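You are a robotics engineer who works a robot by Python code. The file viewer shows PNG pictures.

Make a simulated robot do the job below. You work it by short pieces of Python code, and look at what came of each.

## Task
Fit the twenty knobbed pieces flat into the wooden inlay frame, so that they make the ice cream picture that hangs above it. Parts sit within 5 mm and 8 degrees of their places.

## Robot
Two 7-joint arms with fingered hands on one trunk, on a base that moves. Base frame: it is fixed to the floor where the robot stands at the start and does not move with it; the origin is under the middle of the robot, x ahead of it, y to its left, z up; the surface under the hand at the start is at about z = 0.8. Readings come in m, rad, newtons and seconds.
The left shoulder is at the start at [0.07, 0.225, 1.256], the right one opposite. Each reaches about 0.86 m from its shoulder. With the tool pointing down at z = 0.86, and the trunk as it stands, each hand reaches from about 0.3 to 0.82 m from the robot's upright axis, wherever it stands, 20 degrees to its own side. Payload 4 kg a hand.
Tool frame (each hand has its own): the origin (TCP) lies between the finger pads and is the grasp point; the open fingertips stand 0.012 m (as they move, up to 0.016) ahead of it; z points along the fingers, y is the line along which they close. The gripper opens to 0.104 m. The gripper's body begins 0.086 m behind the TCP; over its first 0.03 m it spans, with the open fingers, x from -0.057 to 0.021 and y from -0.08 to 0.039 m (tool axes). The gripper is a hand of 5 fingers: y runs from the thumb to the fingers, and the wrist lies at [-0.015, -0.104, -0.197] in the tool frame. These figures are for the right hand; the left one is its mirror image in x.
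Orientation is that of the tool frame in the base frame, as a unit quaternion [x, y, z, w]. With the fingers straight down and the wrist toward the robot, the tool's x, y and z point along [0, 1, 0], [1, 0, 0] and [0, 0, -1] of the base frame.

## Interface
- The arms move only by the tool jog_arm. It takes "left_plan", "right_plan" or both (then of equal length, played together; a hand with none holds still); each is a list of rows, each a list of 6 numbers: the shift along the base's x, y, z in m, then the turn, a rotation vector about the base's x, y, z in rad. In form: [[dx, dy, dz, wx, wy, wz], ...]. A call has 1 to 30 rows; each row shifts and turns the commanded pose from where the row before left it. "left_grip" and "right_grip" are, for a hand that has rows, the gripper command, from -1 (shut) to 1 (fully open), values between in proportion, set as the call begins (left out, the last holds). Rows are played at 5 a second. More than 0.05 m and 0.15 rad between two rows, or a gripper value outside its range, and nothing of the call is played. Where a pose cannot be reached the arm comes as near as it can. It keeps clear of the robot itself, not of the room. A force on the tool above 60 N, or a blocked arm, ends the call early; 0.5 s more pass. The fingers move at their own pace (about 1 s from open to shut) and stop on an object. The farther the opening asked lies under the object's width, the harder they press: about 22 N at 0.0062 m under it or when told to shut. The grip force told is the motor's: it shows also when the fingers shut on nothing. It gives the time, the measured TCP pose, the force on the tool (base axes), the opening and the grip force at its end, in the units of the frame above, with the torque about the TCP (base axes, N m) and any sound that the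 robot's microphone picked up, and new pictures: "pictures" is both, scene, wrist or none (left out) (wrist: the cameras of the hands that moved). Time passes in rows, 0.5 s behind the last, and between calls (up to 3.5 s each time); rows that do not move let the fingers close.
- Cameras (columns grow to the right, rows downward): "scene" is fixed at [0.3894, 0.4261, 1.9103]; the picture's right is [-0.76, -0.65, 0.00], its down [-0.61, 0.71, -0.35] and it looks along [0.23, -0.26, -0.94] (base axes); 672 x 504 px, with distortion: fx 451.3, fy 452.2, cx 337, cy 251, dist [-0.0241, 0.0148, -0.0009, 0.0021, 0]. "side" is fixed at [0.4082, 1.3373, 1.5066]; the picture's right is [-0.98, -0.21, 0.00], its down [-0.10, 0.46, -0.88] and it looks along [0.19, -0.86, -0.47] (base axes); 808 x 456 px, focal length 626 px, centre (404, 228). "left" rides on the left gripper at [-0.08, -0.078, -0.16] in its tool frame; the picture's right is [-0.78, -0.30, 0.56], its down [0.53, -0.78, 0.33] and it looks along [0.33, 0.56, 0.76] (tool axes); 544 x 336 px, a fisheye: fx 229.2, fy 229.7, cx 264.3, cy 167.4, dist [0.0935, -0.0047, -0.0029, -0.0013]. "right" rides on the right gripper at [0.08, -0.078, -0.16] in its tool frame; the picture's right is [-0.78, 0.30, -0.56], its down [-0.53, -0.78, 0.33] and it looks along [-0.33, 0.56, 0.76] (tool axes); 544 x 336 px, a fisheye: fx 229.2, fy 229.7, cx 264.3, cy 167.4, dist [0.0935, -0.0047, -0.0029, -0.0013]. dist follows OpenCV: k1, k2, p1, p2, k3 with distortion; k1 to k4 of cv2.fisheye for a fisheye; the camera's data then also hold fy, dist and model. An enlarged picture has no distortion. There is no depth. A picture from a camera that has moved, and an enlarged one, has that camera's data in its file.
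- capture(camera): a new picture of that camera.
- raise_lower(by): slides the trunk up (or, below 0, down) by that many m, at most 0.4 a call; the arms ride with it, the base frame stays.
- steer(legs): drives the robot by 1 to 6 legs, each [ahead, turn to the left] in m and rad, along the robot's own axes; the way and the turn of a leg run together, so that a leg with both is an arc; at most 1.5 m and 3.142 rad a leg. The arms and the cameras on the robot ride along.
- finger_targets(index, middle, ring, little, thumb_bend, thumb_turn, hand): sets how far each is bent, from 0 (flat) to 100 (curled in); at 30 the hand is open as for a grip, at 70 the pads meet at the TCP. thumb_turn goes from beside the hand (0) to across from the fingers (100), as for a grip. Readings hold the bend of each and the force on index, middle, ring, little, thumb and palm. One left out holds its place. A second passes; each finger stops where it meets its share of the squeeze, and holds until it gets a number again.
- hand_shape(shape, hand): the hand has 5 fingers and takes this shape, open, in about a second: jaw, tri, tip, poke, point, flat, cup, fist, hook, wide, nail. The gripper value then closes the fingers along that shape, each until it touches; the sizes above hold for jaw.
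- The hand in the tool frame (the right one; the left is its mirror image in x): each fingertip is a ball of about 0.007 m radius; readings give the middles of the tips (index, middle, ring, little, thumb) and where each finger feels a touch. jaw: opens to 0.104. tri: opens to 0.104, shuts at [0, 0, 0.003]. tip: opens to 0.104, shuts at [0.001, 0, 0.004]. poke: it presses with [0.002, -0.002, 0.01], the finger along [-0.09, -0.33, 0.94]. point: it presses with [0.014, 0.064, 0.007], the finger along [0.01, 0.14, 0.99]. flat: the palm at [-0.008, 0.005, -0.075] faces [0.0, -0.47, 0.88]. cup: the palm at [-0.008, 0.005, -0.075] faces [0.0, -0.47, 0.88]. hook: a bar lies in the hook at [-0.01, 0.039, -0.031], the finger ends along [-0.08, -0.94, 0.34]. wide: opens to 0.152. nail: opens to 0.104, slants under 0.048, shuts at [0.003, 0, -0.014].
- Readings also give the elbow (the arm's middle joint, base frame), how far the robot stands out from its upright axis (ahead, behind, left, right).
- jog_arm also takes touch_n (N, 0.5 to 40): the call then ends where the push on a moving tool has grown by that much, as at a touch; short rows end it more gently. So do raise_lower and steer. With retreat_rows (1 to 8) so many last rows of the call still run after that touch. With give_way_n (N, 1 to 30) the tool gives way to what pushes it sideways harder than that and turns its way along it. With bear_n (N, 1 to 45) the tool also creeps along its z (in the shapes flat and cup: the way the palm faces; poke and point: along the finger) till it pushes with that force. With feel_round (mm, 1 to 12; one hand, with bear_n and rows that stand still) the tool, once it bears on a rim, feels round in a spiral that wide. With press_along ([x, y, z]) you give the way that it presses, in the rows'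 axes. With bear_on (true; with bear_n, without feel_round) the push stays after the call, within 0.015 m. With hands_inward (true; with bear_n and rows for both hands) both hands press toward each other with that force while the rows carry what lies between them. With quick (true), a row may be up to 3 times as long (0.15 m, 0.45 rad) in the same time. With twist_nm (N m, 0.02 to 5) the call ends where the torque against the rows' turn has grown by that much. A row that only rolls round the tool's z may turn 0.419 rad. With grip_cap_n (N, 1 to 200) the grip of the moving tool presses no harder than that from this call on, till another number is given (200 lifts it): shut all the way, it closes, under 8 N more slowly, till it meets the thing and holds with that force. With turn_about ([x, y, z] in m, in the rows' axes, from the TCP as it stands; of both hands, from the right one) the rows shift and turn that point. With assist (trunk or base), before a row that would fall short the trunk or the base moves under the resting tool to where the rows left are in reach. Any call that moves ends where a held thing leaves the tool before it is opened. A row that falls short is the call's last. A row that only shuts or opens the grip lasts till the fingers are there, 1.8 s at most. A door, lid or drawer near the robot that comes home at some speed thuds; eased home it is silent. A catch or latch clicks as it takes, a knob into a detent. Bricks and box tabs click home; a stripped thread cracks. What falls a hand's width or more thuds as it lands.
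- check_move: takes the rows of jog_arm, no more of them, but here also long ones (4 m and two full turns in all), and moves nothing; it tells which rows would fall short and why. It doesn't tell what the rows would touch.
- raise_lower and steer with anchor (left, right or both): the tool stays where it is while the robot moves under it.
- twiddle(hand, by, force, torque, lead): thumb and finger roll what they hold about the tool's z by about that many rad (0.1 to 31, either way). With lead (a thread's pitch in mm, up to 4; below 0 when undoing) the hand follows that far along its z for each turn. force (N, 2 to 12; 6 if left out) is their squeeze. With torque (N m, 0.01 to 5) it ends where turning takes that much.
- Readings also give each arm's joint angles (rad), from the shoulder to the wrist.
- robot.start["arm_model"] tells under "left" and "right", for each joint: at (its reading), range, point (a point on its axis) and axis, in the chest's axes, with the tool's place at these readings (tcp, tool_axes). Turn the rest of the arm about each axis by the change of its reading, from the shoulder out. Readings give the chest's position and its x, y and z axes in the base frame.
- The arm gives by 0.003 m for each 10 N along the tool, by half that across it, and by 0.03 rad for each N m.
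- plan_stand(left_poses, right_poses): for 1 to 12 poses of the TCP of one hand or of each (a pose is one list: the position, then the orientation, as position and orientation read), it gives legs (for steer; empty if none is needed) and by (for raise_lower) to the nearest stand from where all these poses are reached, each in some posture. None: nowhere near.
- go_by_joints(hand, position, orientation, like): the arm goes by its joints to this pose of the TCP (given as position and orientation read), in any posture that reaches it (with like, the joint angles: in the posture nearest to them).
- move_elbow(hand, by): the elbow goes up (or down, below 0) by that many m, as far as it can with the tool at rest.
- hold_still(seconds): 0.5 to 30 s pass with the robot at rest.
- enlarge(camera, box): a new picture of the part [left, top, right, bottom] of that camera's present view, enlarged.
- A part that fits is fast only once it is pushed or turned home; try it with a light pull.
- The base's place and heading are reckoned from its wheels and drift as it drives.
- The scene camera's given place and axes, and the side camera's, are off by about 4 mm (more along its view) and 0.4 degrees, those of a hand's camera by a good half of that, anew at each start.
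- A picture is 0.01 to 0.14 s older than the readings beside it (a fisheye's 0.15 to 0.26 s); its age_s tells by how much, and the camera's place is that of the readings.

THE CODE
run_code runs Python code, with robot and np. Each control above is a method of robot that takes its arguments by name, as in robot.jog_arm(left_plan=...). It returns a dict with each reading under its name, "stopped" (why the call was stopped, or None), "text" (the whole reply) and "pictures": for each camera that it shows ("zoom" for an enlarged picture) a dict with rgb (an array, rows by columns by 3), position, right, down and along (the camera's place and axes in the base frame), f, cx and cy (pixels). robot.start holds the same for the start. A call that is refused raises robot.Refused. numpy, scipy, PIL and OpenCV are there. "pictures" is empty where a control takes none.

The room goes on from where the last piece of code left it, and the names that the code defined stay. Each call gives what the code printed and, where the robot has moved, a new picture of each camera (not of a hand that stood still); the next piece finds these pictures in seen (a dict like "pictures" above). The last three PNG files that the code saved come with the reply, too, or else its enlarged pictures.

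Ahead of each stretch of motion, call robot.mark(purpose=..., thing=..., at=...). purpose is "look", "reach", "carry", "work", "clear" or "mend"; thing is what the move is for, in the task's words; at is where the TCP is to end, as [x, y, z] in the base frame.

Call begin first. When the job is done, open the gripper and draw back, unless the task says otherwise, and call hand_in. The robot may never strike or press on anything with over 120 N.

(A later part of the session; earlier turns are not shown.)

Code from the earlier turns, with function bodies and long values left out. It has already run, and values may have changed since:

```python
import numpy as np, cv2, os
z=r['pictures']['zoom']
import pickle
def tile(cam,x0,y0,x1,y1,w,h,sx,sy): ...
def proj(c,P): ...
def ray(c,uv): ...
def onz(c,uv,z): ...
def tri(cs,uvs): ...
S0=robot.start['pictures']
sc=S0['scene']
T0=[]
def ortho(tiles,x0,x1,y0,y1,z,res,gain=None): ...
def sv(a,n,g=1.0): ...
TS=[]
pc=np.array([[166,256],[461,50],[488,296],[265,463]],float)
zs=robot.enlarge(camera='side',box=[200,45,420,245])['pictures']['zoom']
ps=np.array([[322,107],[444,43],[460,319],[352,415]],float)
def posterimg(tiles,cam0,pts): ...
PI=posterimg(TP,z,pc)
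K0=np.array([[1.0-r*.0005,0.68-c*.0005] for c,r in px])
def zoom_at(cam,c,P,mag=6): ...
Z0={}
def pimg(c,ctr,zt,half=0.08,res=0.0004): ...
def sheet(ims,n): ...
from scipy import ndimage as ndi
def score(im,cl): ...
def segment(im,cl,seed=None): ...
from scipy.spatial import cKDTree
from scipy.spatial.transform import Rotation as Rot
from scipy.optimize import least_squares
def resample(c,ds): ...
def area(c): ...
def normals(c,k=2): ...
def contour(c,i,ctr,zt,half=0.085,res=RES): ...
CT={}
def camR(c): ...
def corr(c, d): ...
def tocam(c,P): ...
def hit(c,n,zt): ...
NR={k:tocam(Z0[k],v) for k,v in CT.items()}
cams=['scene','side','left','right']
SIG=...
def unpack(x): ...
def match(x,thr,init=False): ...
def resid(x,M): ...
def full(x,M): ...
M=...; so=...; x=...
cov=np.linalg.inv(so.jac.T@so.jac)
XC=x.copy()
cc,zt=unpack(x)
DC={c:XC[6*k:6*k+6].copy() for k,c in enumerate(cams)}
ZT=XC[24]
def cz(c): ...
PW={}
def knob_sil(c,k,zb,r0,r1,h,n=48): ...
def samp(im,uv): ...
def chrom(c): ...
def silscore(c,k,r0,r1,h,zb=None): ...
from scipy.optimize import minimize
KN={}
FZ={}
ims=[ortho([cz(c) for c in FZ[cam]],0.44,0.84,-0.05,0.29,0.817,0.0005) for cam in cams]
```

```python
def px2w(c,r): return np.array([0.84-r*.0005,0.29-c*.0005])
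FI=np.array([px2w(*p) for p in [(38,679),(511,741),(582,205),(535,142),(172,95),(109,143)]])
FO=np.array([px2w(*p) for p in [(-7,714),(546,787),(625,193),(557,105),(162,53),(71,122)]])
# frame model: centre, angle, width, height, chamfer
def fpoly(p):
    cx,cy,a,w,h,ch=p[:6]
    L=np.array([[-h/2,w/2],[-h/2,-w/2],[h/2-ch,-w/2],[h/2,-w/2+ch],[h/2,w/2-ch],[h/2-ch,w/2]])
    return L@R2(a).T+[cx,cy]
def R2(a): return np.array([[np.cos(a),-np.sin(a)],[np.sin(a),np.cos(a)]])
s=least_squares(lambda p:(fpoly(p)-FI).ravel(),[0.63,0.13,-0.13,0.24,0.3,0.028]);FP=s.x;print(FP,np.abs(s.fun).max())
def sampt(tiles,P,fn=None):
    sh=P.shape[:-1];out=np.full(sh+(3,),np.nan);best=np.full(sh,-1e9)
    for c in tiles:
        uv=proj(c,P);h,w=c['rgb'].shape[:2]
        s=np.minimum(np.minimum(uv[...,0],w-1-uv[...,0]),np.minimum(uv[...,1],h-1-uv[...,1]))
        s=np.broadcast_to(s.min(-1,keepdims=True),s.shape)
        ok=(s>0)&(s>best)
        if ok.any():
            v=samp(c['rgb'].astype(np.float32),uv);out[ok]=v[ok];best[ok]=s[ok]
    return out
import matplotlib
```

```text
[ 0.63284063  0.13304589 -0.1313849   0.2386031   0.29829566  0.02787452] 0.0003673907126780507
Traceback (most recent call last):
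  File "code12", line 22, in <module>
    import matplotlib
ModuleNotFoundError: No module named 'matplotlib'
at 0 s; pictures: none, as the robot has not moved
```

```python
ZF=0.8172
ts=np.arange(-.003,.00301,.0001)
def edgeprof(tiles,a,b,zz,f0,f1,n=40):
    d=(b-a)/np.linalg.norm(b-a);nn=np.array([d[1],-d[0]])*np.sign(area(fpoly(FP)))
    p=a+(b-a)*np.linspace(f0,f1,n)[:,None]
    P=p[:,None,:]+nn*ts[None,:,None];P=np.dstack([P,np.full(P.shape[:2],zz)])
    return np.nanmean(sampt(tiles,P),0),p.mean(0),nn
Fp=fpoly(FP)
for k in range(6):
    a,b=Fp[k],Fp[(k+1)%6]
    for cam in cams:
        tl=[cz(c) for c in FZ[cam]];o=[]
        for f0,f1 in [(0.05,.35),(.35,.65),(.65,.95)]:
            pr,_,_=edgeprof(tl,a,b,ZF,f0,f1)
            g=np.linalg.norm(np.gradient(pr,axis=0),axis=1)
            sgn=np.gradient(pr[:,0]);
            w=(np.abs(ts)<.0012);j=np.argmax(g*w);ww=g[j-3:j+4]**3
            o.append('%5.2f(%4.1f)'%(1000*(ts[j-3:j+4]*ww).sum()/ww.sum() if len(ww)==7 else np.nan,g[j]*np.sign(sgn[j])))
        print(k,cam,*o)
```

```text
0 scene  0.49( 1.6)  0.61( 6.8)  0.88( 6.6)
0 side  0.37( 5.6)  0.79( 3.7)  0.80( 4.8)
0 left  0.58( 5.5)  0.61( 4.8)  0.91( 3.6)
0 right  0.40( 7.6)  0.50( 8.6)  0.60(10.3)
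1 scene  0.30( 9.9)  0.39(10.3)  0.37(10.2)
1 side  0.50( 4.9)  0.59( 5.0)  0.61( 5.2)
1 left  0.26( 7.8)  0.29( 7.3)  0.32( 6.4)
1 right  0.60( 1.4)  0.32( 2.0)  0.28( 3.3)
2 scene  0.38( 9.6)  0.46( 9.5)  0.43(10.7)
2 side  0.59( 4.4)  0.59( 4.8)  0.59( 5.7)
2 left  0.58( 3.5) -0.57( 2.1)  1.20( 2.3)
2 right  0.30( 4.6)  0.33( 4.2)  0.19( 5.7)
3 scene  0.18(10.1)  0.28(10.0)  0.30(10.2)
3 side  0.20( 9.7)  0.20( 9.6)  0.20( 9.4)
3 left -0.00( 3.8)  0.00( 4.4)  0.01( 4.3)
3 right  0.11( 5.7)  0.12( 5.9)  0.10( 5.1)
4 scene  0.29(10.1)  0.28(11.4)  0.28(13.0)
4 side -0.03( 9.2) -0.03( 4.1) -0.00( 8.7)
4 left  0.20( 5.6)  0.20( 6.1)  0.20( 6.7)
4 right  0.30( 5.0)  0.29( 5.7)  0.30( 6.4)
5 scene  0.28(10.3)  0.18( 7.9)  0.21( 3.0)
5 side  0.22(-2.0)  0.22(-2.8)  0.31(-3.4)
5 left  0.19( 8.5)  0.21( 8.5)  0.29( 7.6)
5 right  0.39( 9.7)  0.30(10.0)  0.30( 8.2)
at 0 s; pictures: none, as the robot has not moved
```

```python
ims=[]
for i in range(20):
    cs=[cz(Z0[c,i]) for c in cams if Z0[c,i] is not None and (c,i) in CT and (c,i) not in [('right',4)]]
    for c in cs: chrom(c)
    k0=onz(cs[0],proj(Z0['scene',i],np.array([*K0[i],0.79])),ZT+0.008)[0,:2]
    f=lambda p:-sum(silscore(c,k0+np.array(p)*1e-3,.0058,.0058,.015) for c in cs)
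    best=min((f([a,b]),a,b) for a in np.arange(-3,3.1,.5) for b in np.arange(-3,3.1,.5))
    p0=np.array(best[1:])
    s=minimize(f,p0,method='Nelder-Mead',options=dict(initial_simplex=np.vstack([p0,p0+0.3*np.eye(2)]),xatol=.02,fatol=1e-4))
    KN[i]=k0+s.x*1e-3
    print(i,np.round(KN[i],4),np.round(s.x,1),round(s.fun/len(cs),2))
    for c in cs[:2]:
        sl=knob_sil(c,KN[i],ZT,.0058,.0058,.015);u,v=sl.mean(0).astype(int)
        im=cv2.resize(np.clip(c['rgb'][v-40:v+40,u-40:u+40]*1.5,0,255).astype(np.uint8),None,fx=2.5,fy=2.5,interpolation=cv2.INTER_CUBIC)
        cv2.polylines(im,[np.round(((sl-[u-40,v-40]+.5)*2.5-.5)*16).astype(np.int32)],True,(255,255,255),1,cv2.LINE_AA,4);ims.append(im)
sv(sheet(ims,8),'a.png')
```

```text
0 [0.8718 0.4557] [ 1.2 -0.6] -0.23
1 [0.8693 0.3457] [ 2.  -0.8] -0.21
2 [0.8642 0.2672] [ 0.6 -0.5] -0.18
3 [0.7688 0.3573] [ 0.3 -0.5] -0.35
4 [0.743 0.504] [0.6 0.2] -0.16
5 [0.6741 0.4094] [0.2 0. ] -0.28
6 [0.6387 0.4554] [0.2 0.1] -0.33
7 [0.6634 0.567 ] [ 0.1 -0.3] -0.19
8 [0.5647 0.5977] [ 0.1 -0.8] -0.19
9 [0.5123 0.3622] [0.4 0.1] -0.32
10 [ 0.785 -0.083] [ 0.6 -1.2] -0.34
11 [ 0.7833 -0.2267] [ 1.  -1.7] -0.28
12 [ 0.6613 -0.0887] [ 0.3 -1.3] -0.32
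13 [ 0.6868 -0.2714] [ 1.  -2.1] -0.21
14 [ 0.701  -0.3682] [ 0.4 -1.7] -0.19
15 [ 0.5696 -0.0491] [ 0.1 -1.2] -0.33
16 [ 0.5358 -0.3208] [ 0.2 -1.4] -0.32
17 [ 0.4711 -0.1479] [ 0.1 -1.4] -0.25
18 [ 0.4419 -0.2597] [ 0.3 -0.9] -0.21
19 [ 0.4211 -0.3574] [ 0.1 -1.7] -0.23
at 0 s; pictures: a.png
```

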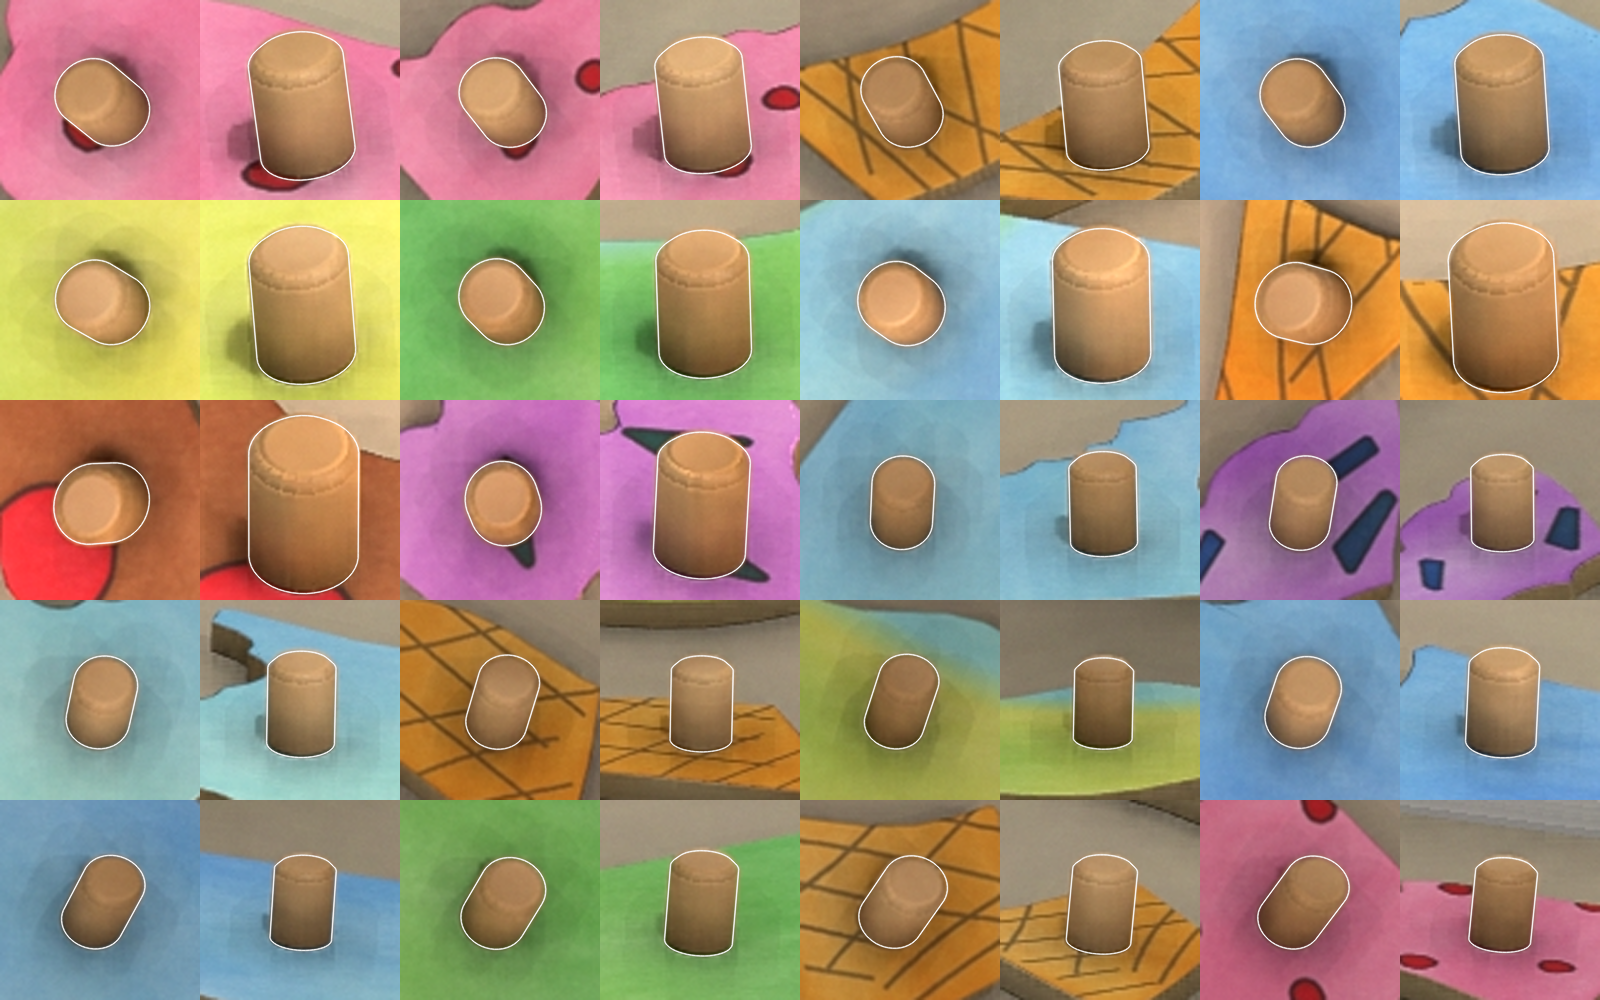

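```python
offs={0:[.42,.6,.78],1:[.3,.35,.35],2:[.35,.4,.35],3:[.15,.2,.2],4:[.25,.25,.25],5:[.25,.22,.25]}
EP=[]
for k in range(6):
    a,b=Fp[k],Fp[(k+1)%6];d=(b-a)/np.linalg.norm(b-a);nn=np.array([d[1],-d[0]])*np.sign(area(Fp))
    for f,o in zip((.2,.5,.8),offs[k]): EP.append((k,a+(b-a)*f+nn*o*1e-3))
def fr(p):
    F=fpoly(p);r=[]
    for k,q in EP:
        a,b=F[k],F[(k+1)%6];d=(b-a)/np.linalg.norm(b-a);r.append(((q-a)@[d[1],-d[0]])*(0.4 if k in(2,4) else 1))
    return np.array(r)*1e3
s=least_squares(fr,FP,x_scale=1e-3);FP=s.x;print(FP,np.abs(s.fun).max(),area(fpoly(FP)))
FW,FH=FP[3],FP[4]
# frame-local coords: u up (h), v left (w). raster at 1mm w/ margin
MG=0.08;r1=0.001
Hh=int((FH+2*MG)/r1);Ww=int((FW+2*MG)/r1)
def l2p(L,res=r1,mg=MG): return np.stack([(FW/2+mg-L[...,1])/res-.5,(FH/2+mg-L[...,0])/res-.5],-1)
pimgs=cv2.resize(PI,(int(round(FW/r1)),int(round(FH/r1))),interpolation=cv2.INTER_AREA)
POS=np.zeros((Hh,Ww,3),np.uint8);POS[80:80+pimgs.shape[0],80:80+pimgs.shape[1]]=pimgs
inside=np.zeros((Hh,Ww),np.uint8);cv2.fillPoly(inside,[np.round(l2p(fpoly([0,0,0,*FP[3:]]))).astype(np.int32)],1)
f=POS.astype(np.float32)+1;R_,G_,B_=f[...,0],f[...,1],f[...,2]
ice=((R_>1.18*G_)|(f.sum(-1)<130))&(inside>0)
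lab,n=ndi.label(ndi.binary_opening(ice,iterations=1));ice=ndi.binary_fill_holes(lab==lab[200,200])
LBL=np.zeros((Hh,Ww),int);LBL[inside>0]=1
LBL[ice]=2
org=ice&(B_<0.55*G_)&(np.arange(Hh)[:,None]>215);LBL[ndi.binary_fill_holes(ndi.binary_closing(org,iterations=2))&ice]=3
pur=ice&(B_>0.93*R_);LBL[ndi.binary_fill_holes(ndi.binary_closing(pur,iterations=1))&ice]=4
brn=ice&(LBL==2)&(np.arange(Hh)[:,None]<160);LBL[brn]=5
CLS=[2,2,3,1,1,1,1,3,5,4,1,4,1,3,1,1,1,1,3,2]
TEX={}
for i in range(20):
    key=('left',9) if i==9 else ('scene',i)
    TEX[i]=ortho([cz(Z0[key])],KN[i][0]-.11,KN[i][0]+.11,KN[i][1]-.11,KN[i][1]+.11,ZT,0.00025)
PL={i:PW[i]-KN[i] for i in range(20)}
def chr2(im): f=im.astype(np.float32)+5;return f/f.sum(-1,keepdims=True)
PCH=chr2(POS)
G0={}
for i in range(20):
    t1=cv2.resize(TEX[i],(220,220),interpolation=cv2.INTER_AREA);best=[]
    Lm=(LBL==CLS[i]).astype(np.float32)
    for deg in range(-180,180,3):
        a=np.radians(deg);Q=PL[i]@R2(a).T
        m=np.zeros((220,220),np.uint8);cv2.fillPoly(m,[np.round(np.stack([110-Q[:,1]/r1-.5,110-Q[:,0]/r1-.5],1)*16).astype(np.int32)],1,8,4)
        ring=(cv2.dilate(m,np.ones((7,7),np.uint8))-cv2.dilate(m,np.ones((3,3),np.uint8))).astype(np.float32)
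        tt=cv2.warpAffine(t1,cv2.getRotationMatrix2D((109.5,109.5),deg,1),(220,220))
        mm=cv2.erode(m,np.ones((3,3),np.uint8)).astype(np.float32);mk=mm.copy();cv2.circle(mk,(110,110),12,0,-1)
        fl=lambda A,K:cv2.filter2D(A,-1,K,borderType=cv2.BORDER_CONSTANT)
        bad=fl(1-Lm,mm);good=fl(1-Lm,ring)
        tc=chr2(tt);ssd=sum(fl(PCH[...,k]**2,mk)-2*fl(PCH[...,k],mk*tc[...,k])+(mk*tc[...,k]**2).sum() for k in range(3))/mk.sum()
        scr=(good-2*bad)/ring.sum()-np.sqrt(np.maximum(ssd,0))*6
        j=np.unravel_index(scr.argmax(),scr.shape);best.append((scr[j],deg,j))
    best.sort(reverse=True);b=best[0]
    G0[i]=np.array([FH/2+MG-b[2][0]*r1,FW/2+MG-b[2][1]*r1,np.radians(b[1])])
    alt=[x for x in best if abs((x[1]-b[1]+180)%360-180)>20][0]
    print(i,round(b[0],2),b[1],np.round(G0[i][:2],3),'alt',round(alt[0],2),alt[1])
def render(G,res=0.00025,mg=0.01,gain=1.5,lab=True):
    H=int((FH+2*mg)/res);W=int((FW+2*mg)/res);o=np.full((H,W,3),40,np.uint8)
    cv2.fillPoly(o,[np.round(l2p(fpoly([0,0,0,*FP[3:]]),res,mg)*16).astype(np.int32)],(255,255,255),cv2.LINE_AA,4)
    U=FH/2+mg-(np.arange(H)+.5)*res;V=FW/2+mg-(np.arange(W)+.5)*res
    L=np.stack(np.broadcast_arrays(U[:,None],V[None,:]),-1)
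    cnt=np.zeros((H,W),int)
    for i,g in G.items():
        q=(L-g[:2])@R2(g[2])
        im=cv2.remap(TEX[i],((.11-q[...,1])/.00025-.5).astype(np.float32),((.11-q[...,0])/.00025-.5).astype(np.float32),cv2.INTER_LINEAR)
        m=np.zeros((H,W),np.uint8);cv2.fillPoly(m,[np.round(l2p(PL[i]@R2(g[2]).T+g[:2],res,mg)*16).astype(np.int32)],1,8,4)
        o[m>0]=np.clip(im[m>0]*gain,0,255);cnt+=m
    o[cnt>1]=(255,0,0)
    for i,g in G.items():
        p=l2p(g[:2],res,mg).astype(int);cv2.putText(o,str(i),(p[0]-15,p[1]+10),0,0.9,(0,0,0),2)
    return o
sv(render(G0),'a.png')
```

```text
[ 0.63262654  0.13301635 -0.13214904  0.23917636  0.29907891  0.02790846] 0.12530242331583125 0.07075372414247608
0 0.62 -12 [0.016 0.055] alt 0.12 -63
1 0.64 3 [ 0.024 -0.046] alt 0.18 -150
2 0.32 24 [-0.02  0.02] alt 0.31 -84
3 0.62 -81 [0.121 0.069] alt 0.17 -171
4 0.54 51 [-0.116 -0.086] alt 0.03 -39
5 0.34 57 [-0.064  0.095] alt 0.1 144
6 0.52 -177 [-0.014  0.097] alt 0.16 -156
7 0.67 72 [-0.093 -0.002] alt 0.32 -147
8 0.84 -78 [0.109 0.01 ] alt -0.9 -57
9 0.69 -21 [ 0.066 -0.018] alt 0.04 12
10 0.32 162 [ 0.064 -0.096] alt 0.3 -60
11 0.61 30 [0.065 0.025] alt 0.15 -6
12 0.45 96 [-0.003 -0.095] alt 0.09 -66
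13 0.44 162 [-0.02  -0.025] alt 0.22 78
14 0.26 72 [-0.055 -0.07 ] alt -0.11 -93
15 0.43 -84 [0.062 0.093] alt 0.23 -63
16 0.51 99 [ 0.116 -0.078] alt 0.25 -171
17 0.48 -123 [-0.118  0.064] alt 0.09 147
18 0.43 -48 [-0.024  0.016] alt 0.15 45
19 0.39 12 [ 0.021 -0.001] alt 0.03 -168
at 0 s; pictures: a.png
```

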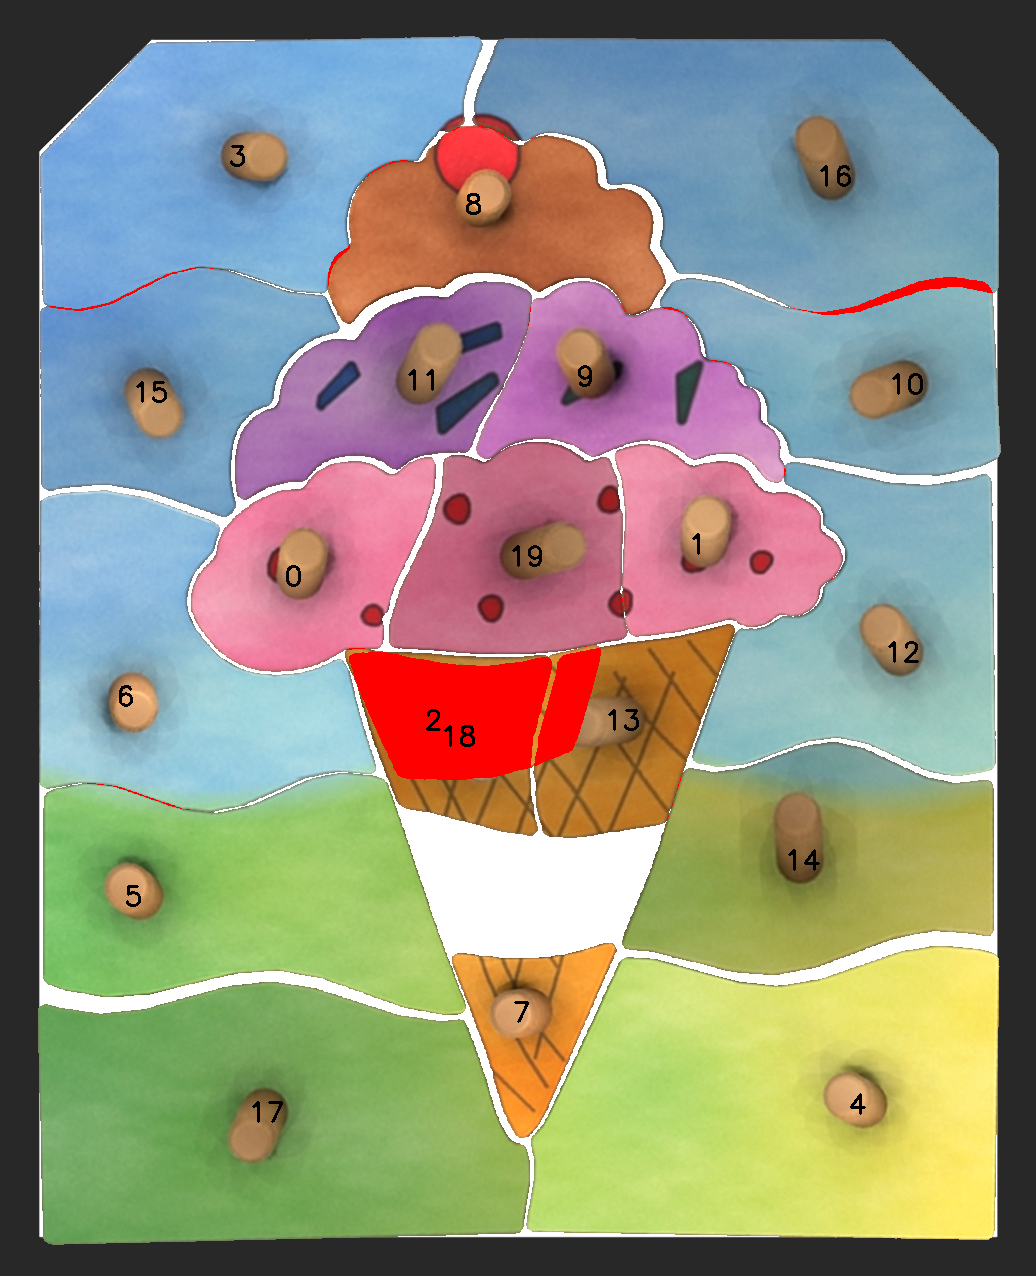

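```python
G0[2]=np.array([-0.063,0.014,np.radians(22)])
FL=resample(fpoly([0,0,0,*FP[3:]]),0.0005)
if area(FL)<0: FL=FL[::-1]
NL={i:normals(PL[i],3) for i in range(20)}
FN=-normals(FL,1)
def placed(G,i): return PL[i]@R2(G[i][2]).T+G[i][:2]
def pairs(G,thr):
    P={i:placed(G,i) for i in G};N={i:NL[i]@R2(G[i][2]).T for i in G};P[-1]=FL;N[-1]=FN;out=[]
    tr={j:cKDTree(P[j]) for j in P}
    for i in G:
        for j in P:
            if j==i: continue
            idx=np.arange(0,len(P[i]),3);d,k=tr[j].query(P[i][idx],distance_upper_bound=thr);ok=np.isfinite(d)
            if not ok.any(): continue
            idx=idx[ok];k=k[ok];g=(N[i][idx]*N[j][k]).sum(1)<-0.93
            if g.sum()>3: out.append((i,j,idx[g],k[g]))
    return out
def gaps(G,pr):
    r=[]
    for i,j,a,b in pr:
        p=PL[i][a]@R2(G[i][2]).T+G[i][:2]
        if j<0: q,n=FL[b],FN[b]
        else: q=PL[j][b]@R2(G[j][2]).T+G[j][:2];n=NL[j][b]@R2(G[j][2]).T
        r.append(((p-q)*n).sum(1))
    return r
xg=np.r_[np.concatenate([G0[i] for i in range(20)]),0.0014,0.0012]
toG=lambda x:{i:x[3*i:3*i+3] for i in range(20)}
for thr in [.008,.005,.004,.003,.003,.003]:
    pr=pairs(toG(xg),thr)
    def f(x): return np.concatenate([(g-(x[61] if p[1]<0 else x[60]))*(1.4 if p[1]<0 else 1) for g,p in zip(gaps(toG(x),pr),pr)])*1e3
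    s=least_squares(f,xg,loss='soft_l1',f_scale=0.3,x_scale=np.r_[[.001,.001,.02]*20,.001,.001],max_nfev=15);xg=s.x
    print(thr,np.std(s.fun),xg[60:])
G=toG(xg.copy())
for g,p in zip(gaps(G,pr),pr):
    if p[0]>p[1]: print(p[:2],len(g),np.round(np.percentile(g,[3,50,97])*1e3,2),end=' | ')
sv(render(G),'a.png')
for i in range(20): print(i,np.round(G[i][:2],4),round(np.degrees(G[i][2]),1))
```

```text
0.008 0.29386540986517456 [0.00102868 0.00051252]
0.005 0.14990678176574723 [0.00103777 0.00052569]
0.004 0.12087271132923909 [0.00103942 0.00052162]
0.003 0.12085926960829418 [0.00103925 0.00052194]
0.003 0.12085926960829418 [0.00103925 0.00052194]
0.003 0.12085926960829418 [0.00103925 0.00052194]
(3, -1) 105 [0.47 0.52 0.58] | (4, -1) 122 [0.48 0.53 0.57] | (5, 2) 22 [0.92 1.04 1.17] | (5, -1) 31 [0.44 0.47 0.58] | (6, 0) 45 [0.9  1.06 1.17] | (6, 5) 57 [0.92 1.02 1.21] | (6, -1) 47 [0.4  0.49 0.57] | (7, 2) 25 [0.9  1.03 1.33] | (7, 4) 33 [0.91 1.06 1.15] | (7, 5) 7 [0.84 0.89 0.93] | (8, 3) 38 [0.31 1.05 1.44] | (9, 1) 29 [0.89 1.03 1.26] | (9, 8) 22 [0.92 1.11 1.38] | (10, 9) 35 [0.97 1.04 1.19] | (10, -1) 27 [0.47 0.52 0.57] | (11, 0) 35 [0.95 1.08 1.17] | (11, 8) 32 [0.82 1.04 1.41] | (11, 9) 25 [0.73 1.01 1.16] | (12, 1) 39 [0.88 1.03 1.17] | (12, 10) 33 [0.95 1.01 1.16] | (12, -1) 47 [0.44 0.51 0.56] | (13, 1) 16 [0.9  0.99 1.11] | (13, 2) 18 [0.9  1.04 1.25] | (13, 12) 21 [0.89 0.98 1.17] | (14, 2) 17 [0.89 1.01 1.17] | (14, 4) 61 [0.93 1.05 1.16] | (14, 12) 51 [0.9  1.   1.54] | (14, 13) 9 [0.89 0.92 1.13] | (14, -1) 24 [0.45 0.48 0.54] | (15, 3) 47 [0.95 1.03 1.1 ] | (15, 6) 29 [0.95 0.99 1.11] | (15, 8) 5 [0.94 1.01 1.13] | (15, 11) 36 [0.99 1.05 1.18] | (15, -1) 29 [0.5  0.55 0.61] | (16, 3) 13 [0.61 0.99 1.15] | (16, 8) 47 [0.02 1.12 1.27] | (16, 10) 53 [0.96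 1.04 1.11] | (16, -1) 113 [0.48 0.53 0.59] | (17, 4) 13 [0.98 1.07 1.2 ] | (17, 5) 70 [0.95 1.03 1.14] | (17, 7) 23 [0.9  1.09 1.29] | (17, -1) 116 [0.48 0.53 0.62] | (18, 0) 4 [0.88 0.91 0.95] | (18, 2) 21 [0.92 1.03 1.21] | (18, 5) 5 [1.05 1.09 1.28] | (18, 6) 18 [0.85 0.91 1.01] | (18, 13) 28 [0.81 0.94 1.22] | (19, 0) 31 [0.91 1.01 1.26] | (19, 1) 29 [0.82 0.98 1.43] | (19, 9) 23 [0.9  1.08 1.21] | (19, 13) 10 [1.02 1.09 1.2 ] | (19, 18) 26 [0.95 1.01 1.21] | 0 [0.0155 0.054 ] -13.1
1 [ 0.0224 -0.0467] 3.7
2 [-0.0642  0.0065] 18.9
3 [0.1203 0.0681] -82.2
4 [-0.1157 -0.0859] 52.0
5 [-0.0654  0.095 ] 57.3
6 [-0.0146  0.096 ] -176.9
7 [-0.094  -0.0022] 71.4
8 [0.107  0.0093] -76.5
9 [ 0.0645 -0.0185] -22.6
10 [ 0.0603 -0.0959] 159.0
11 [0.0639 0.0249] 30.8
12 [-0.0055 -0.0956] 95.2
13 [-0.0215 -0.0251] 161.8
14 [-0.0569 -0.0707] 71.7
15 [0.0607 0.0923] -84.5
16 [ 0.1149 -0.0774] 99.2
17 [-0.1172  0.0632] -124.4
18 [-0.0251  0.0156] -49.2
19 [ 0.0197 -0.0014] 11.2
at 0 s; pictures: a.png
```

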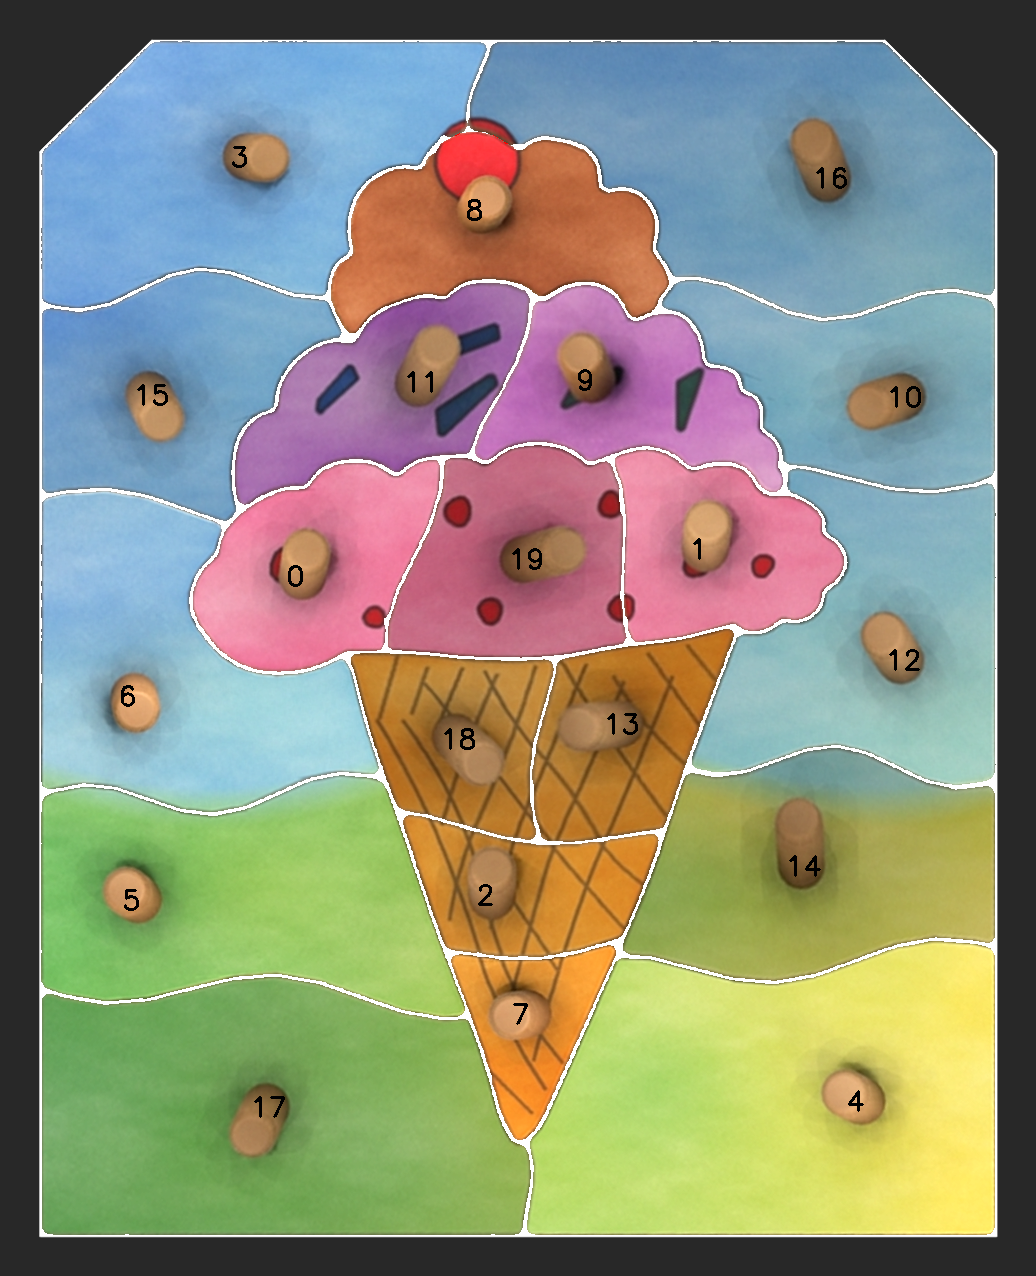

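```python
pickle.dump((PL,KN,G,FP,DC,ZT,TEX),open('model.pkl','wb'))
a=robot.enlarge(camera='side',box=[400,220,808,456])['pictures']['zoom'];a['cam']='side'
b=robot.enlarge(camera='scene',box=[380,130,672,350])['pictures']['zoom'];b['cam']='scene'
c_=robot.enlarge(camera='side',box=[440,0,808,208])['pictures']['zoom'];c_['cam']='side'
sv(a['rgb'],'a.png',1.5);sv(b['rgb'],'b.png',1.6);sv(c_['rgb'],'c.png',1.5)
```

```text
at 0 s; pictures: a.png, b.png, c.png
```

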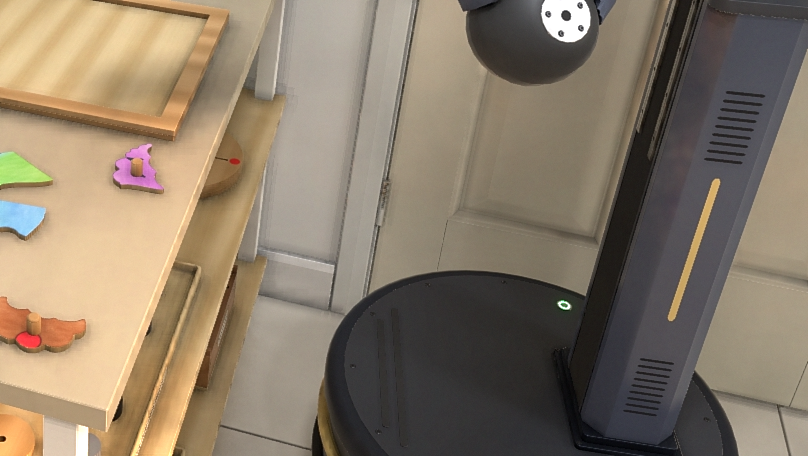

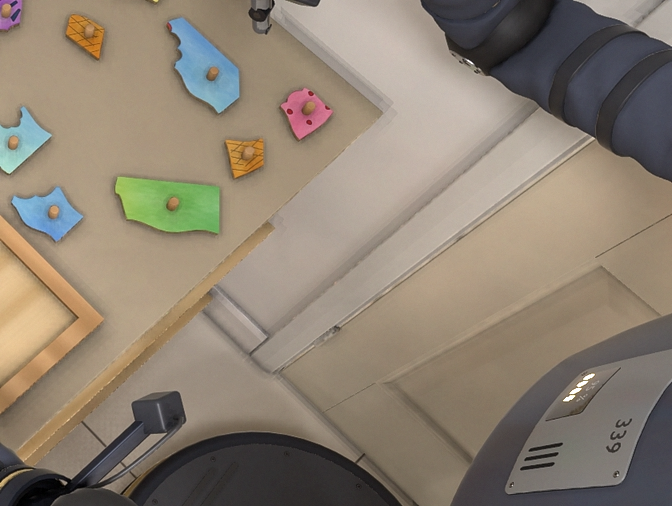

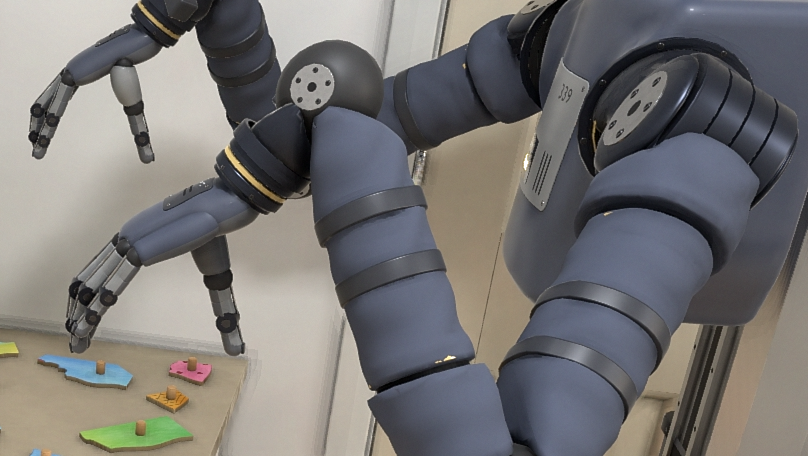

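```python
FA=FP[2];FC=FP[:2].copy()
def w2l(P): P=np.asarray(P,float);return (P[...,:2]-FC)@R2(FA)
def l2w(L): return np.asarray(L)@R2(FA).T+FC
A_,B_=cz(a),cz(b)
def show(n,P): print(n,np.round(P,3),'local',np.round(w2l(P),3))
show('shelf up',tri([A_,B_],[(286,96),(274,225)])[0]);show('shelf low',tri([A_,B_],[(266,257),(212,297)])[0])
show('hinge',tri([A_,B_],[(385,200),(328,335)])[0])
show('skirt',onz(A_,(331,311),0)[0]);show('skirt2',onz(A_,(260,294),0)[0]);show('doorfr',onz(B_,(275,375),0)[0]);show('door',onz(B_,(400,490),0)[0])
show('led',tri([corr(sc,DC['scene']),A_],[(550,364.5),(564,305)])[0])
scc=corr(sc,DC['scene'])
for p in [(122,308),(233,463),(547,178),(427,74)]: show('tbl',onz(scc,p,0.8024)[0])
for k in range(4): show('poster',tri([corr(z,DC['scene']),corr(zs,DC['side'])],[pc[k],ps[k]])[0])
for p in [(190,432),(130,500),(280,433),(390,495)]: show('base',onz(B_,p,0.25)[0])
show('origin',np.array([0,0,0]));show('r elbow',np.array(robot.start['right_elbow']))
for i in range(20): print(i,np.round(w2l(KN[i]),3),np.round(G[i][:2],3),round((np.degrees(G[i][2]+FA)+180)%360-180,1), 'com off',np.round(np.linalg.norm(PL[i].mean(0))*1e3))
```

```text
shelf up [ 0.357 -0.417  0.44 ] local [-0.2   -0.582]
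shelf low [ 0.358 -0.414  0.103] local [-0.2   -0.579]
hinge [ 0.174 -0.413  0.26 ] local [-0.383 -0.602]
skirt [ 0.232 -0.416  0.   ] local [-0.325 -0.597]
skirt2 [ 0.359 -0.434  0.   ] local [-0.196 -0.599]
doorfr [ 0.175 -0.411 -0.   ] local [-0.382 -0.6  ]
door [-0.12 -0.38  0.  ] local [-0.678 -0.607]
led [-0.077 -0.194  0.267] local [-0.66  -0.417]
tbl [0.965 0.595 0.802] local [0.268 0.502]
tbl [0.499 0.662 0.802] local [-0.202  0.507]
tbl [ 0.351 -0.423  0.802] local [-0.206 -0.589]
tbl [ 0.821 -0.492  0.802] local [ 0.269 -0.595]
poster [0.912 0.216 1.162] local [0.266 0.119]
poster [ 0.882 -0.02   1.161] local [ 0.267 -0.119]
poster [ 0.882 -0.021  0.861] local [ 0.268 -0.12 ]
poster [0.913 0.216 0.863] local [0.267 0.12 ]
base [ 0.254 -0.132  0.25 ] local [-0.34  -0.312]
base [0.263 0.02  0.25 ] local [-0.352 -0.161]
base [ 0.143 -0.226  0.25 ] local [-0.438 -0.42 ]
base [-0.046 -0.257  0.25 ] local [-0.621 -0.476]
origin [0 0 0] local [-0.61  -0.215]
r elbow [ 0.321 -0.357  1.091] local [-0.244 -0.527]
0 [0.195 0.351] [0.015 0.054] -20.6 com off 6.0
1 [0.207 0.242] [ 0.022 -0.047] -3.9 com off 2.0
2 [0.212 0.163] [-0.064  0.007] 11.3 com off 9.0
3 [0.105 0.24 ] [0.12  0.068] -89.7 com off 2.0
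4 [0.06  0.382] [-0.116 -0.086] 44.4 com off 21.0
5 [0.005 0.279] [-0.065  0.095] 49.7 com off 26.0
6 [-0.036  0.32 ] [-0.015  0.096] 175.5 com off 14.0
7 [-0.027  0.434] [-0.094 -0.002] 63.8 com off 2.0
8 [-0.129  0.452] [0.107 0.009] -84.1 com off 8.0
9 [-0.15   0.211] [ 0.064 -0.018] -30.2 com off 11.0
10 [ 0.18  -0.194] [ 0.06  -0.096] 151.4 com off 15.0
11 [ 0.197 -0.337] [0.064 0.025] 23.2 com off 10.0
12 [ 0.058 -0.216] [-0.005 -0.096] 87.6 com off 11.0
13 [ 0.107 -0.394] [-0.022 -0.025] 154.2 com off 3.0
14 [ 0.134 -0.488] [-0.057 -0.071] 64.1 com off 4.0
15 [-0.038 -0.189] [0.061 0.092] -92.1 com off 7.0
16 [-0.036 -0.463] [ 0.115 -0.077] 91.6 com off 21.0
17 [-0.123 -0.3  ] [-0.117  0.063] -132.0 com off 4.0
18 [-0.137 -0.414] [-0.025  0.016] -56.8 com off 1.0
19 [-0.145 -0.514] [ 0.02  -0.001] 3.7 com off 2.0
at 0 s; pictures: none, as the robot has not moved
```

```python
AM=robot.start['arm_model']
def rv(ax,a): return Rot.from_rotvec(np.multiply.outer(a,ax)).as_matrix()
ARM={}
for h in ['left','right']:
    m=AM[h];ax=np.array(m['axis']);ax/=np.linalg.norm(ax,axis=1,keepdims=True);pt=np.array(m['point']);q0=np.array(m['at'])
    R=np.eye(3);t=np.zeros(3);A=[];P=[]
    for k in range(7):
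        A.append(R@ax[k]);P.append(R@pt[k]+t)
        Rk=rv(ax[k],-q0[k]);t=t+R@(pt[k]-Rk@pt[k]);R=R@Rk
    ARM[h]=dict(A=np.array(A),P=np.array(P),tcp=R@np.array(m['tcp'])+t,Rt=R@np.array(m['tool_axes']).T,rng=np.array(m['range']))
    print(h,np.round(ARM[h]['A'],3),np.round(ARM[h]['P'],3),np.round(ARM[h]['tcp'],3),np.round(ARM[h]['Rt'],3),sep='\n')
def fk(h,q):
    a=ARM[h];R=np.eye(3);t=np.zeros(3);pts=[]
    for k in range(7):
        pts.append(R@a['P'][k]+t);Rk=rv(a['A'][k],q[k]);t=t+R@(a['P'][k]-Rk@a['P'][k]);R=R@Rk
    return R@a['tcp']+t,R@a['Rt'],np.array(pts)
print(fk('left',robot.start['left_joint angles'])[:2])
```

```text
left
[[ 0. -1. -0.]
 [ 1.  0.  0.]
 [-0. -0.  1.]
 [ 0. -1. -0.]
 [-0. -0.  1.]
 [ 0. -1. -0.]
 [-0. -0.  1.]]
[[ 0.07   0.155  0.   ]
 [ 0.07   0.225  0.   ]
 [ 0.07   0.225 -0.099]
 [ 0.09   0.225 -0.33 ]
 [ 0.07   0.225 -0.429]
 [ 0.07   0.225 -0.64 ]
 [ 0.07   0.225 -0.695]]
[ 0.035  0.21  -0.86 ]
[[-0.     0.799 -0.602]
 [ 1.     0.     0.   ]
 [ 0.    -0.602 -0.799]]
right
[[ 0. -1. -0.]
 [-1.  0. -0.]
 [ 0.  0. -1.]
 [ 0. -1. -0.]
 [ 0. -0. -1.]
 [ 0. -1. -0.]
 [ 0.  0. -1.]]
[[ 0.07  -0.155  0.   ]
 [ 0.07  -0.225  0.   ]
 [ 0.07  -0.225 -0.099]
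 [ 0.09  -0.225 -0.33 ]
 [ 0.07  -0.225 -0.429]
 [ 0.07  -0.225 -0.64 ]
 [ 0.07  -0.225 -0.695]]
[ 0.035 -0.21  -0.86 ]
[[-0.     0.799 -0.602]
 [ 1.     0.    -0.   ]
 [ 0.    -0.602 -0.799]]
(array([ 0.44340584,  0.30059285, -0.15352637]), array([[-5.91807291e-04,  9.99999758e-01, -3.92321784e-04],
       [ 9.99999835e-01,  5.91825386e-04,  2.05062451e-05],
       [ 2.07484220e-05, -3.92319580e-04, -9.99999933e-01]]))
at 0 s; pictures: none, as the robot has not moved
```

```python
import warnings;warnings.filterwarnings('ignore')
RD=np.array([[0,1,0],[1,0,0],[0,0,-1.]])
def Rz(a): return rv(np.array([0,0,1.]),a)
def Rtool(yaw): return Rz(yaw)@RD
q4s=np.linspace(0.13,2.513,600)
Wv=np.array([.02,0,-.33])+rv(np.array([0,-1.,0]),q4s)@np.array([-.02,0,-.31]);Wd=np.linalg.norm(Wv,axis=1)
PSI=np.radians(np.arange(-180,180,4.))
def ik_all(h,p,R):
    sg=1 if h=='left' else -1
    Rt=np.array([[0,.7986,-.6018],[1,0,0],[0,-.6018,-.7986]]);S=np.array([.07,.225*sg,0])
    Rh=R@Rt.T;W=p-Rh@np.array([-.035,-.015*sg,-.22]);d=W-S;D=np.linalg.norm(d)
    if D>Wd[0] or D<Wd[-1]: return None
    q4=np.interp(-D,-Wd,q4s);R4=rv(np.array([0,-1.,0]),q4);w0=np.array([.02,0,-.33])+R4@np.array([-.02,0,-.31])
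    a0=w0/np.linalg.norm(w0);e0=np.array([.02,0,-.33]);b0=e0-a0*(e0@a0);b0/=np.linalg.norm(b0);B0=np.stack([a0,b0,np.cross(a0,b0)],1)
    a1=d/D;b1=np.array([0,0,-1.]);b1=b1-a1*(b1@a1);b1/=np.linalg.norm(b1);B1=np.stack([a1,b1,np.cross(a1,b1)],1)
    Rs=rv(a1,PSI*sg)@B1@B0.T
    e=Rot.from_matrix(Rs).as_euler('YXZ');qs=np.stack([-e[:,0],sg*e[:,1],sg*e[:,2]],1)
    w=Rot.from_matrix(np.transpose(Rs@R4,(0,2,1))@Rh).as_euler('ZYZ')
    wr=lambda x:(x+np.pi)%(2*np.pi)-np.pi
    # branch with q6<0 (as at start)
    qw=np.stack([sg*w[:,0],-w[:,1],sg*w[:,2]],1)
    Q=np.c_[qs,np.full(len(PSI),q4),qw];rng=ARM[h]['rng']
    mar=np.minimum(Q-rng[:,0],rng[:,1]-Q)
    return Q,mar,S+Rs@e0,W
for h in ['left','right']:
    o=ik_all(h,np.array(AM[h]['tcp']),RD);j=np.argmin(np.linalg.norm(o[0]-AM[h]['at'],axis=1));print(np.round(o[0][j],2),np.degrees(PSI[j]),o[2][j])
def feas(h,uv,zz,yaw,st,det=False):
    # st: u,v,heading(local),chest z
    p=np.r_[(np.array(uv)-st[:2])@R2(st[2]),zz-st[3]]
    o=ik_all(h,p,Rtool(yaw-st[2]))
    if o is None: return -1 if not det else None
    Q,mar,E,W=o;El=E[:,:2]@R2(st[2]).T+st[:2];Ez=E[:,2]+st[3];sg=1 if h=='left' else -1
    m=mar.copy();m[:,3]=np.minimum(Q[:,3]-0.35,mar[:,3]);m=m.min(1)
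    cl=np.minimum(El[:,1]+0.585-0.07,np.where(El[:,0]>-0.28,Ez-0.83-0.07,1))
    body=np.where(E[:,0]<0.2,sg*E[:,1]-0.2,1)
    m=np.minimum(m,np.minimum(cl*5,body*5))
    if det: return m,Q,El,Ez
    return m.max()
HAND={i:'left' if i<10 else 'right' for i in range(20)}
DTH={i:(G[i][2]+FA+np.pi)%(2*np.pi)-np.pi for i in range(20)}
YW=np.radians(np.arange(-180,180,10))
def yrange(h,uv,zz,st,thr=0.1):
    m=np.array([feas(h,uv,zz,y,st) for y in YW]);return ''.join('#' if x>0.2 else '+' if x>thr else '.' if x>0 else ' ' for x in m)
for st in [np.array([-0.51,0.0,0,1.256]),np.array([-0.51,0.0,0,1.13])]:
    print(st);print('    ','-180     -90      0        90')
    for i in range(20):
        print('%2d  |'%i+yrange(HAND[i],w2l(KN[i]),0.82,st)+'|'+yrange(HAND[i],G[i][:2],0.83,st)+'|',round(np.degrees(DTH[i])))
```

```text
[ 0.5   0.74  0.02  2.34  0.83 -2.    0.53] 36.0 [ 0.20489146  0.44779881 -0.20362953]
[ 0.92  0.44 -0.45  2.    0.56 -2.01  0.63] 36.0 [ 0.32260262 -0.35615365 -0.16819821]
[-0.51   0.     0.     1.256]
     -180     -90      0        90
 0  |               +#########+          |.+##########################+..  ...| -21
 1  |              +#########+           |    .####################+..        | -4
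 2  |              +########.            |#########################++.  .+####| 11
 3  |        .#####################.     |         #################+         | -90
 4  |         ########################   |#######################+++.  ...+++#| 44
 5  |##############################+....+|#########################++.  .+####| 50
 6  |#############################++...++|###########################+..  .+##| 176
 7  |####################################|########################++.  .+#####| 64
 8  |###############################+++##|        .################+          | -84
 9  |#########################+..++######|      .##################+.         | -30
10  |           +############+           |      +#########################    | 151
11  |           .#########+              |          .+##################.     | 23
12  |   +.+#########################+.   |###+.  ..+##########################| 88
13  |      .##################           |####+   .+##########################| 154
14  |         +###########.              |#####+.  .++########################| 64
15  |####+. ..+##########################|             .+##############.      | -92
16  |####################################|          ##################+       | 92
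17  |####+....+##########################|####+++.  ..+#######################| -132
18  |#++++..++####################+######|##++.  ..+##########################| -57
19  |############################++######|      .++########################+  | 4
[-0.51  0.    0.    1.13]
     -180     -90      0        90
 0  |             +#############+        |############################+.. .+##| -21
 1  |            +#############+         | .+######################+++..      | -4
 2  |            #############+          |#########################+....+#####| 11
 3  |      +#########################+   |       #####################+       | -90
 4  |+.   +##############################|######################+++.  ..++++##| 44
 5  |#############################+.. .+#|#########################+....+#####| 50
 6  |#############################+.  .+#|##########################++.. .+###| 176
 7  |###############################+++##|########################+.. .+######| 64
 8  |##############################+++++#|      .####################+        | -84
 9  |############++..      ..+.  .+######|    +#####################++.       | -30
10  |         +################+         |++.  .++###########################+| 151
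11  |         +##############            |        .++#####################.   | 23
12  |#+....+#############################|####+. ..+##########################| 88
13  |    .######################.        |####++...++#########################| 154
14  |       ################.            |######+....+########################| 64
15  |####+.  .++#########################|            .+#################     | -92
16  |####++++++#################++++++###|        ######################+     | 92
17  |#####+.  ++++......++########++++++#|#####+++.  .+#######################| -132
18  |#+++...+...+++++++########++.+######|####++...++#########################| -57
19  |#########################++..+######|#+++. ..+###########################| 4
at 0 s; pictures: none, as the robot has not moved
```

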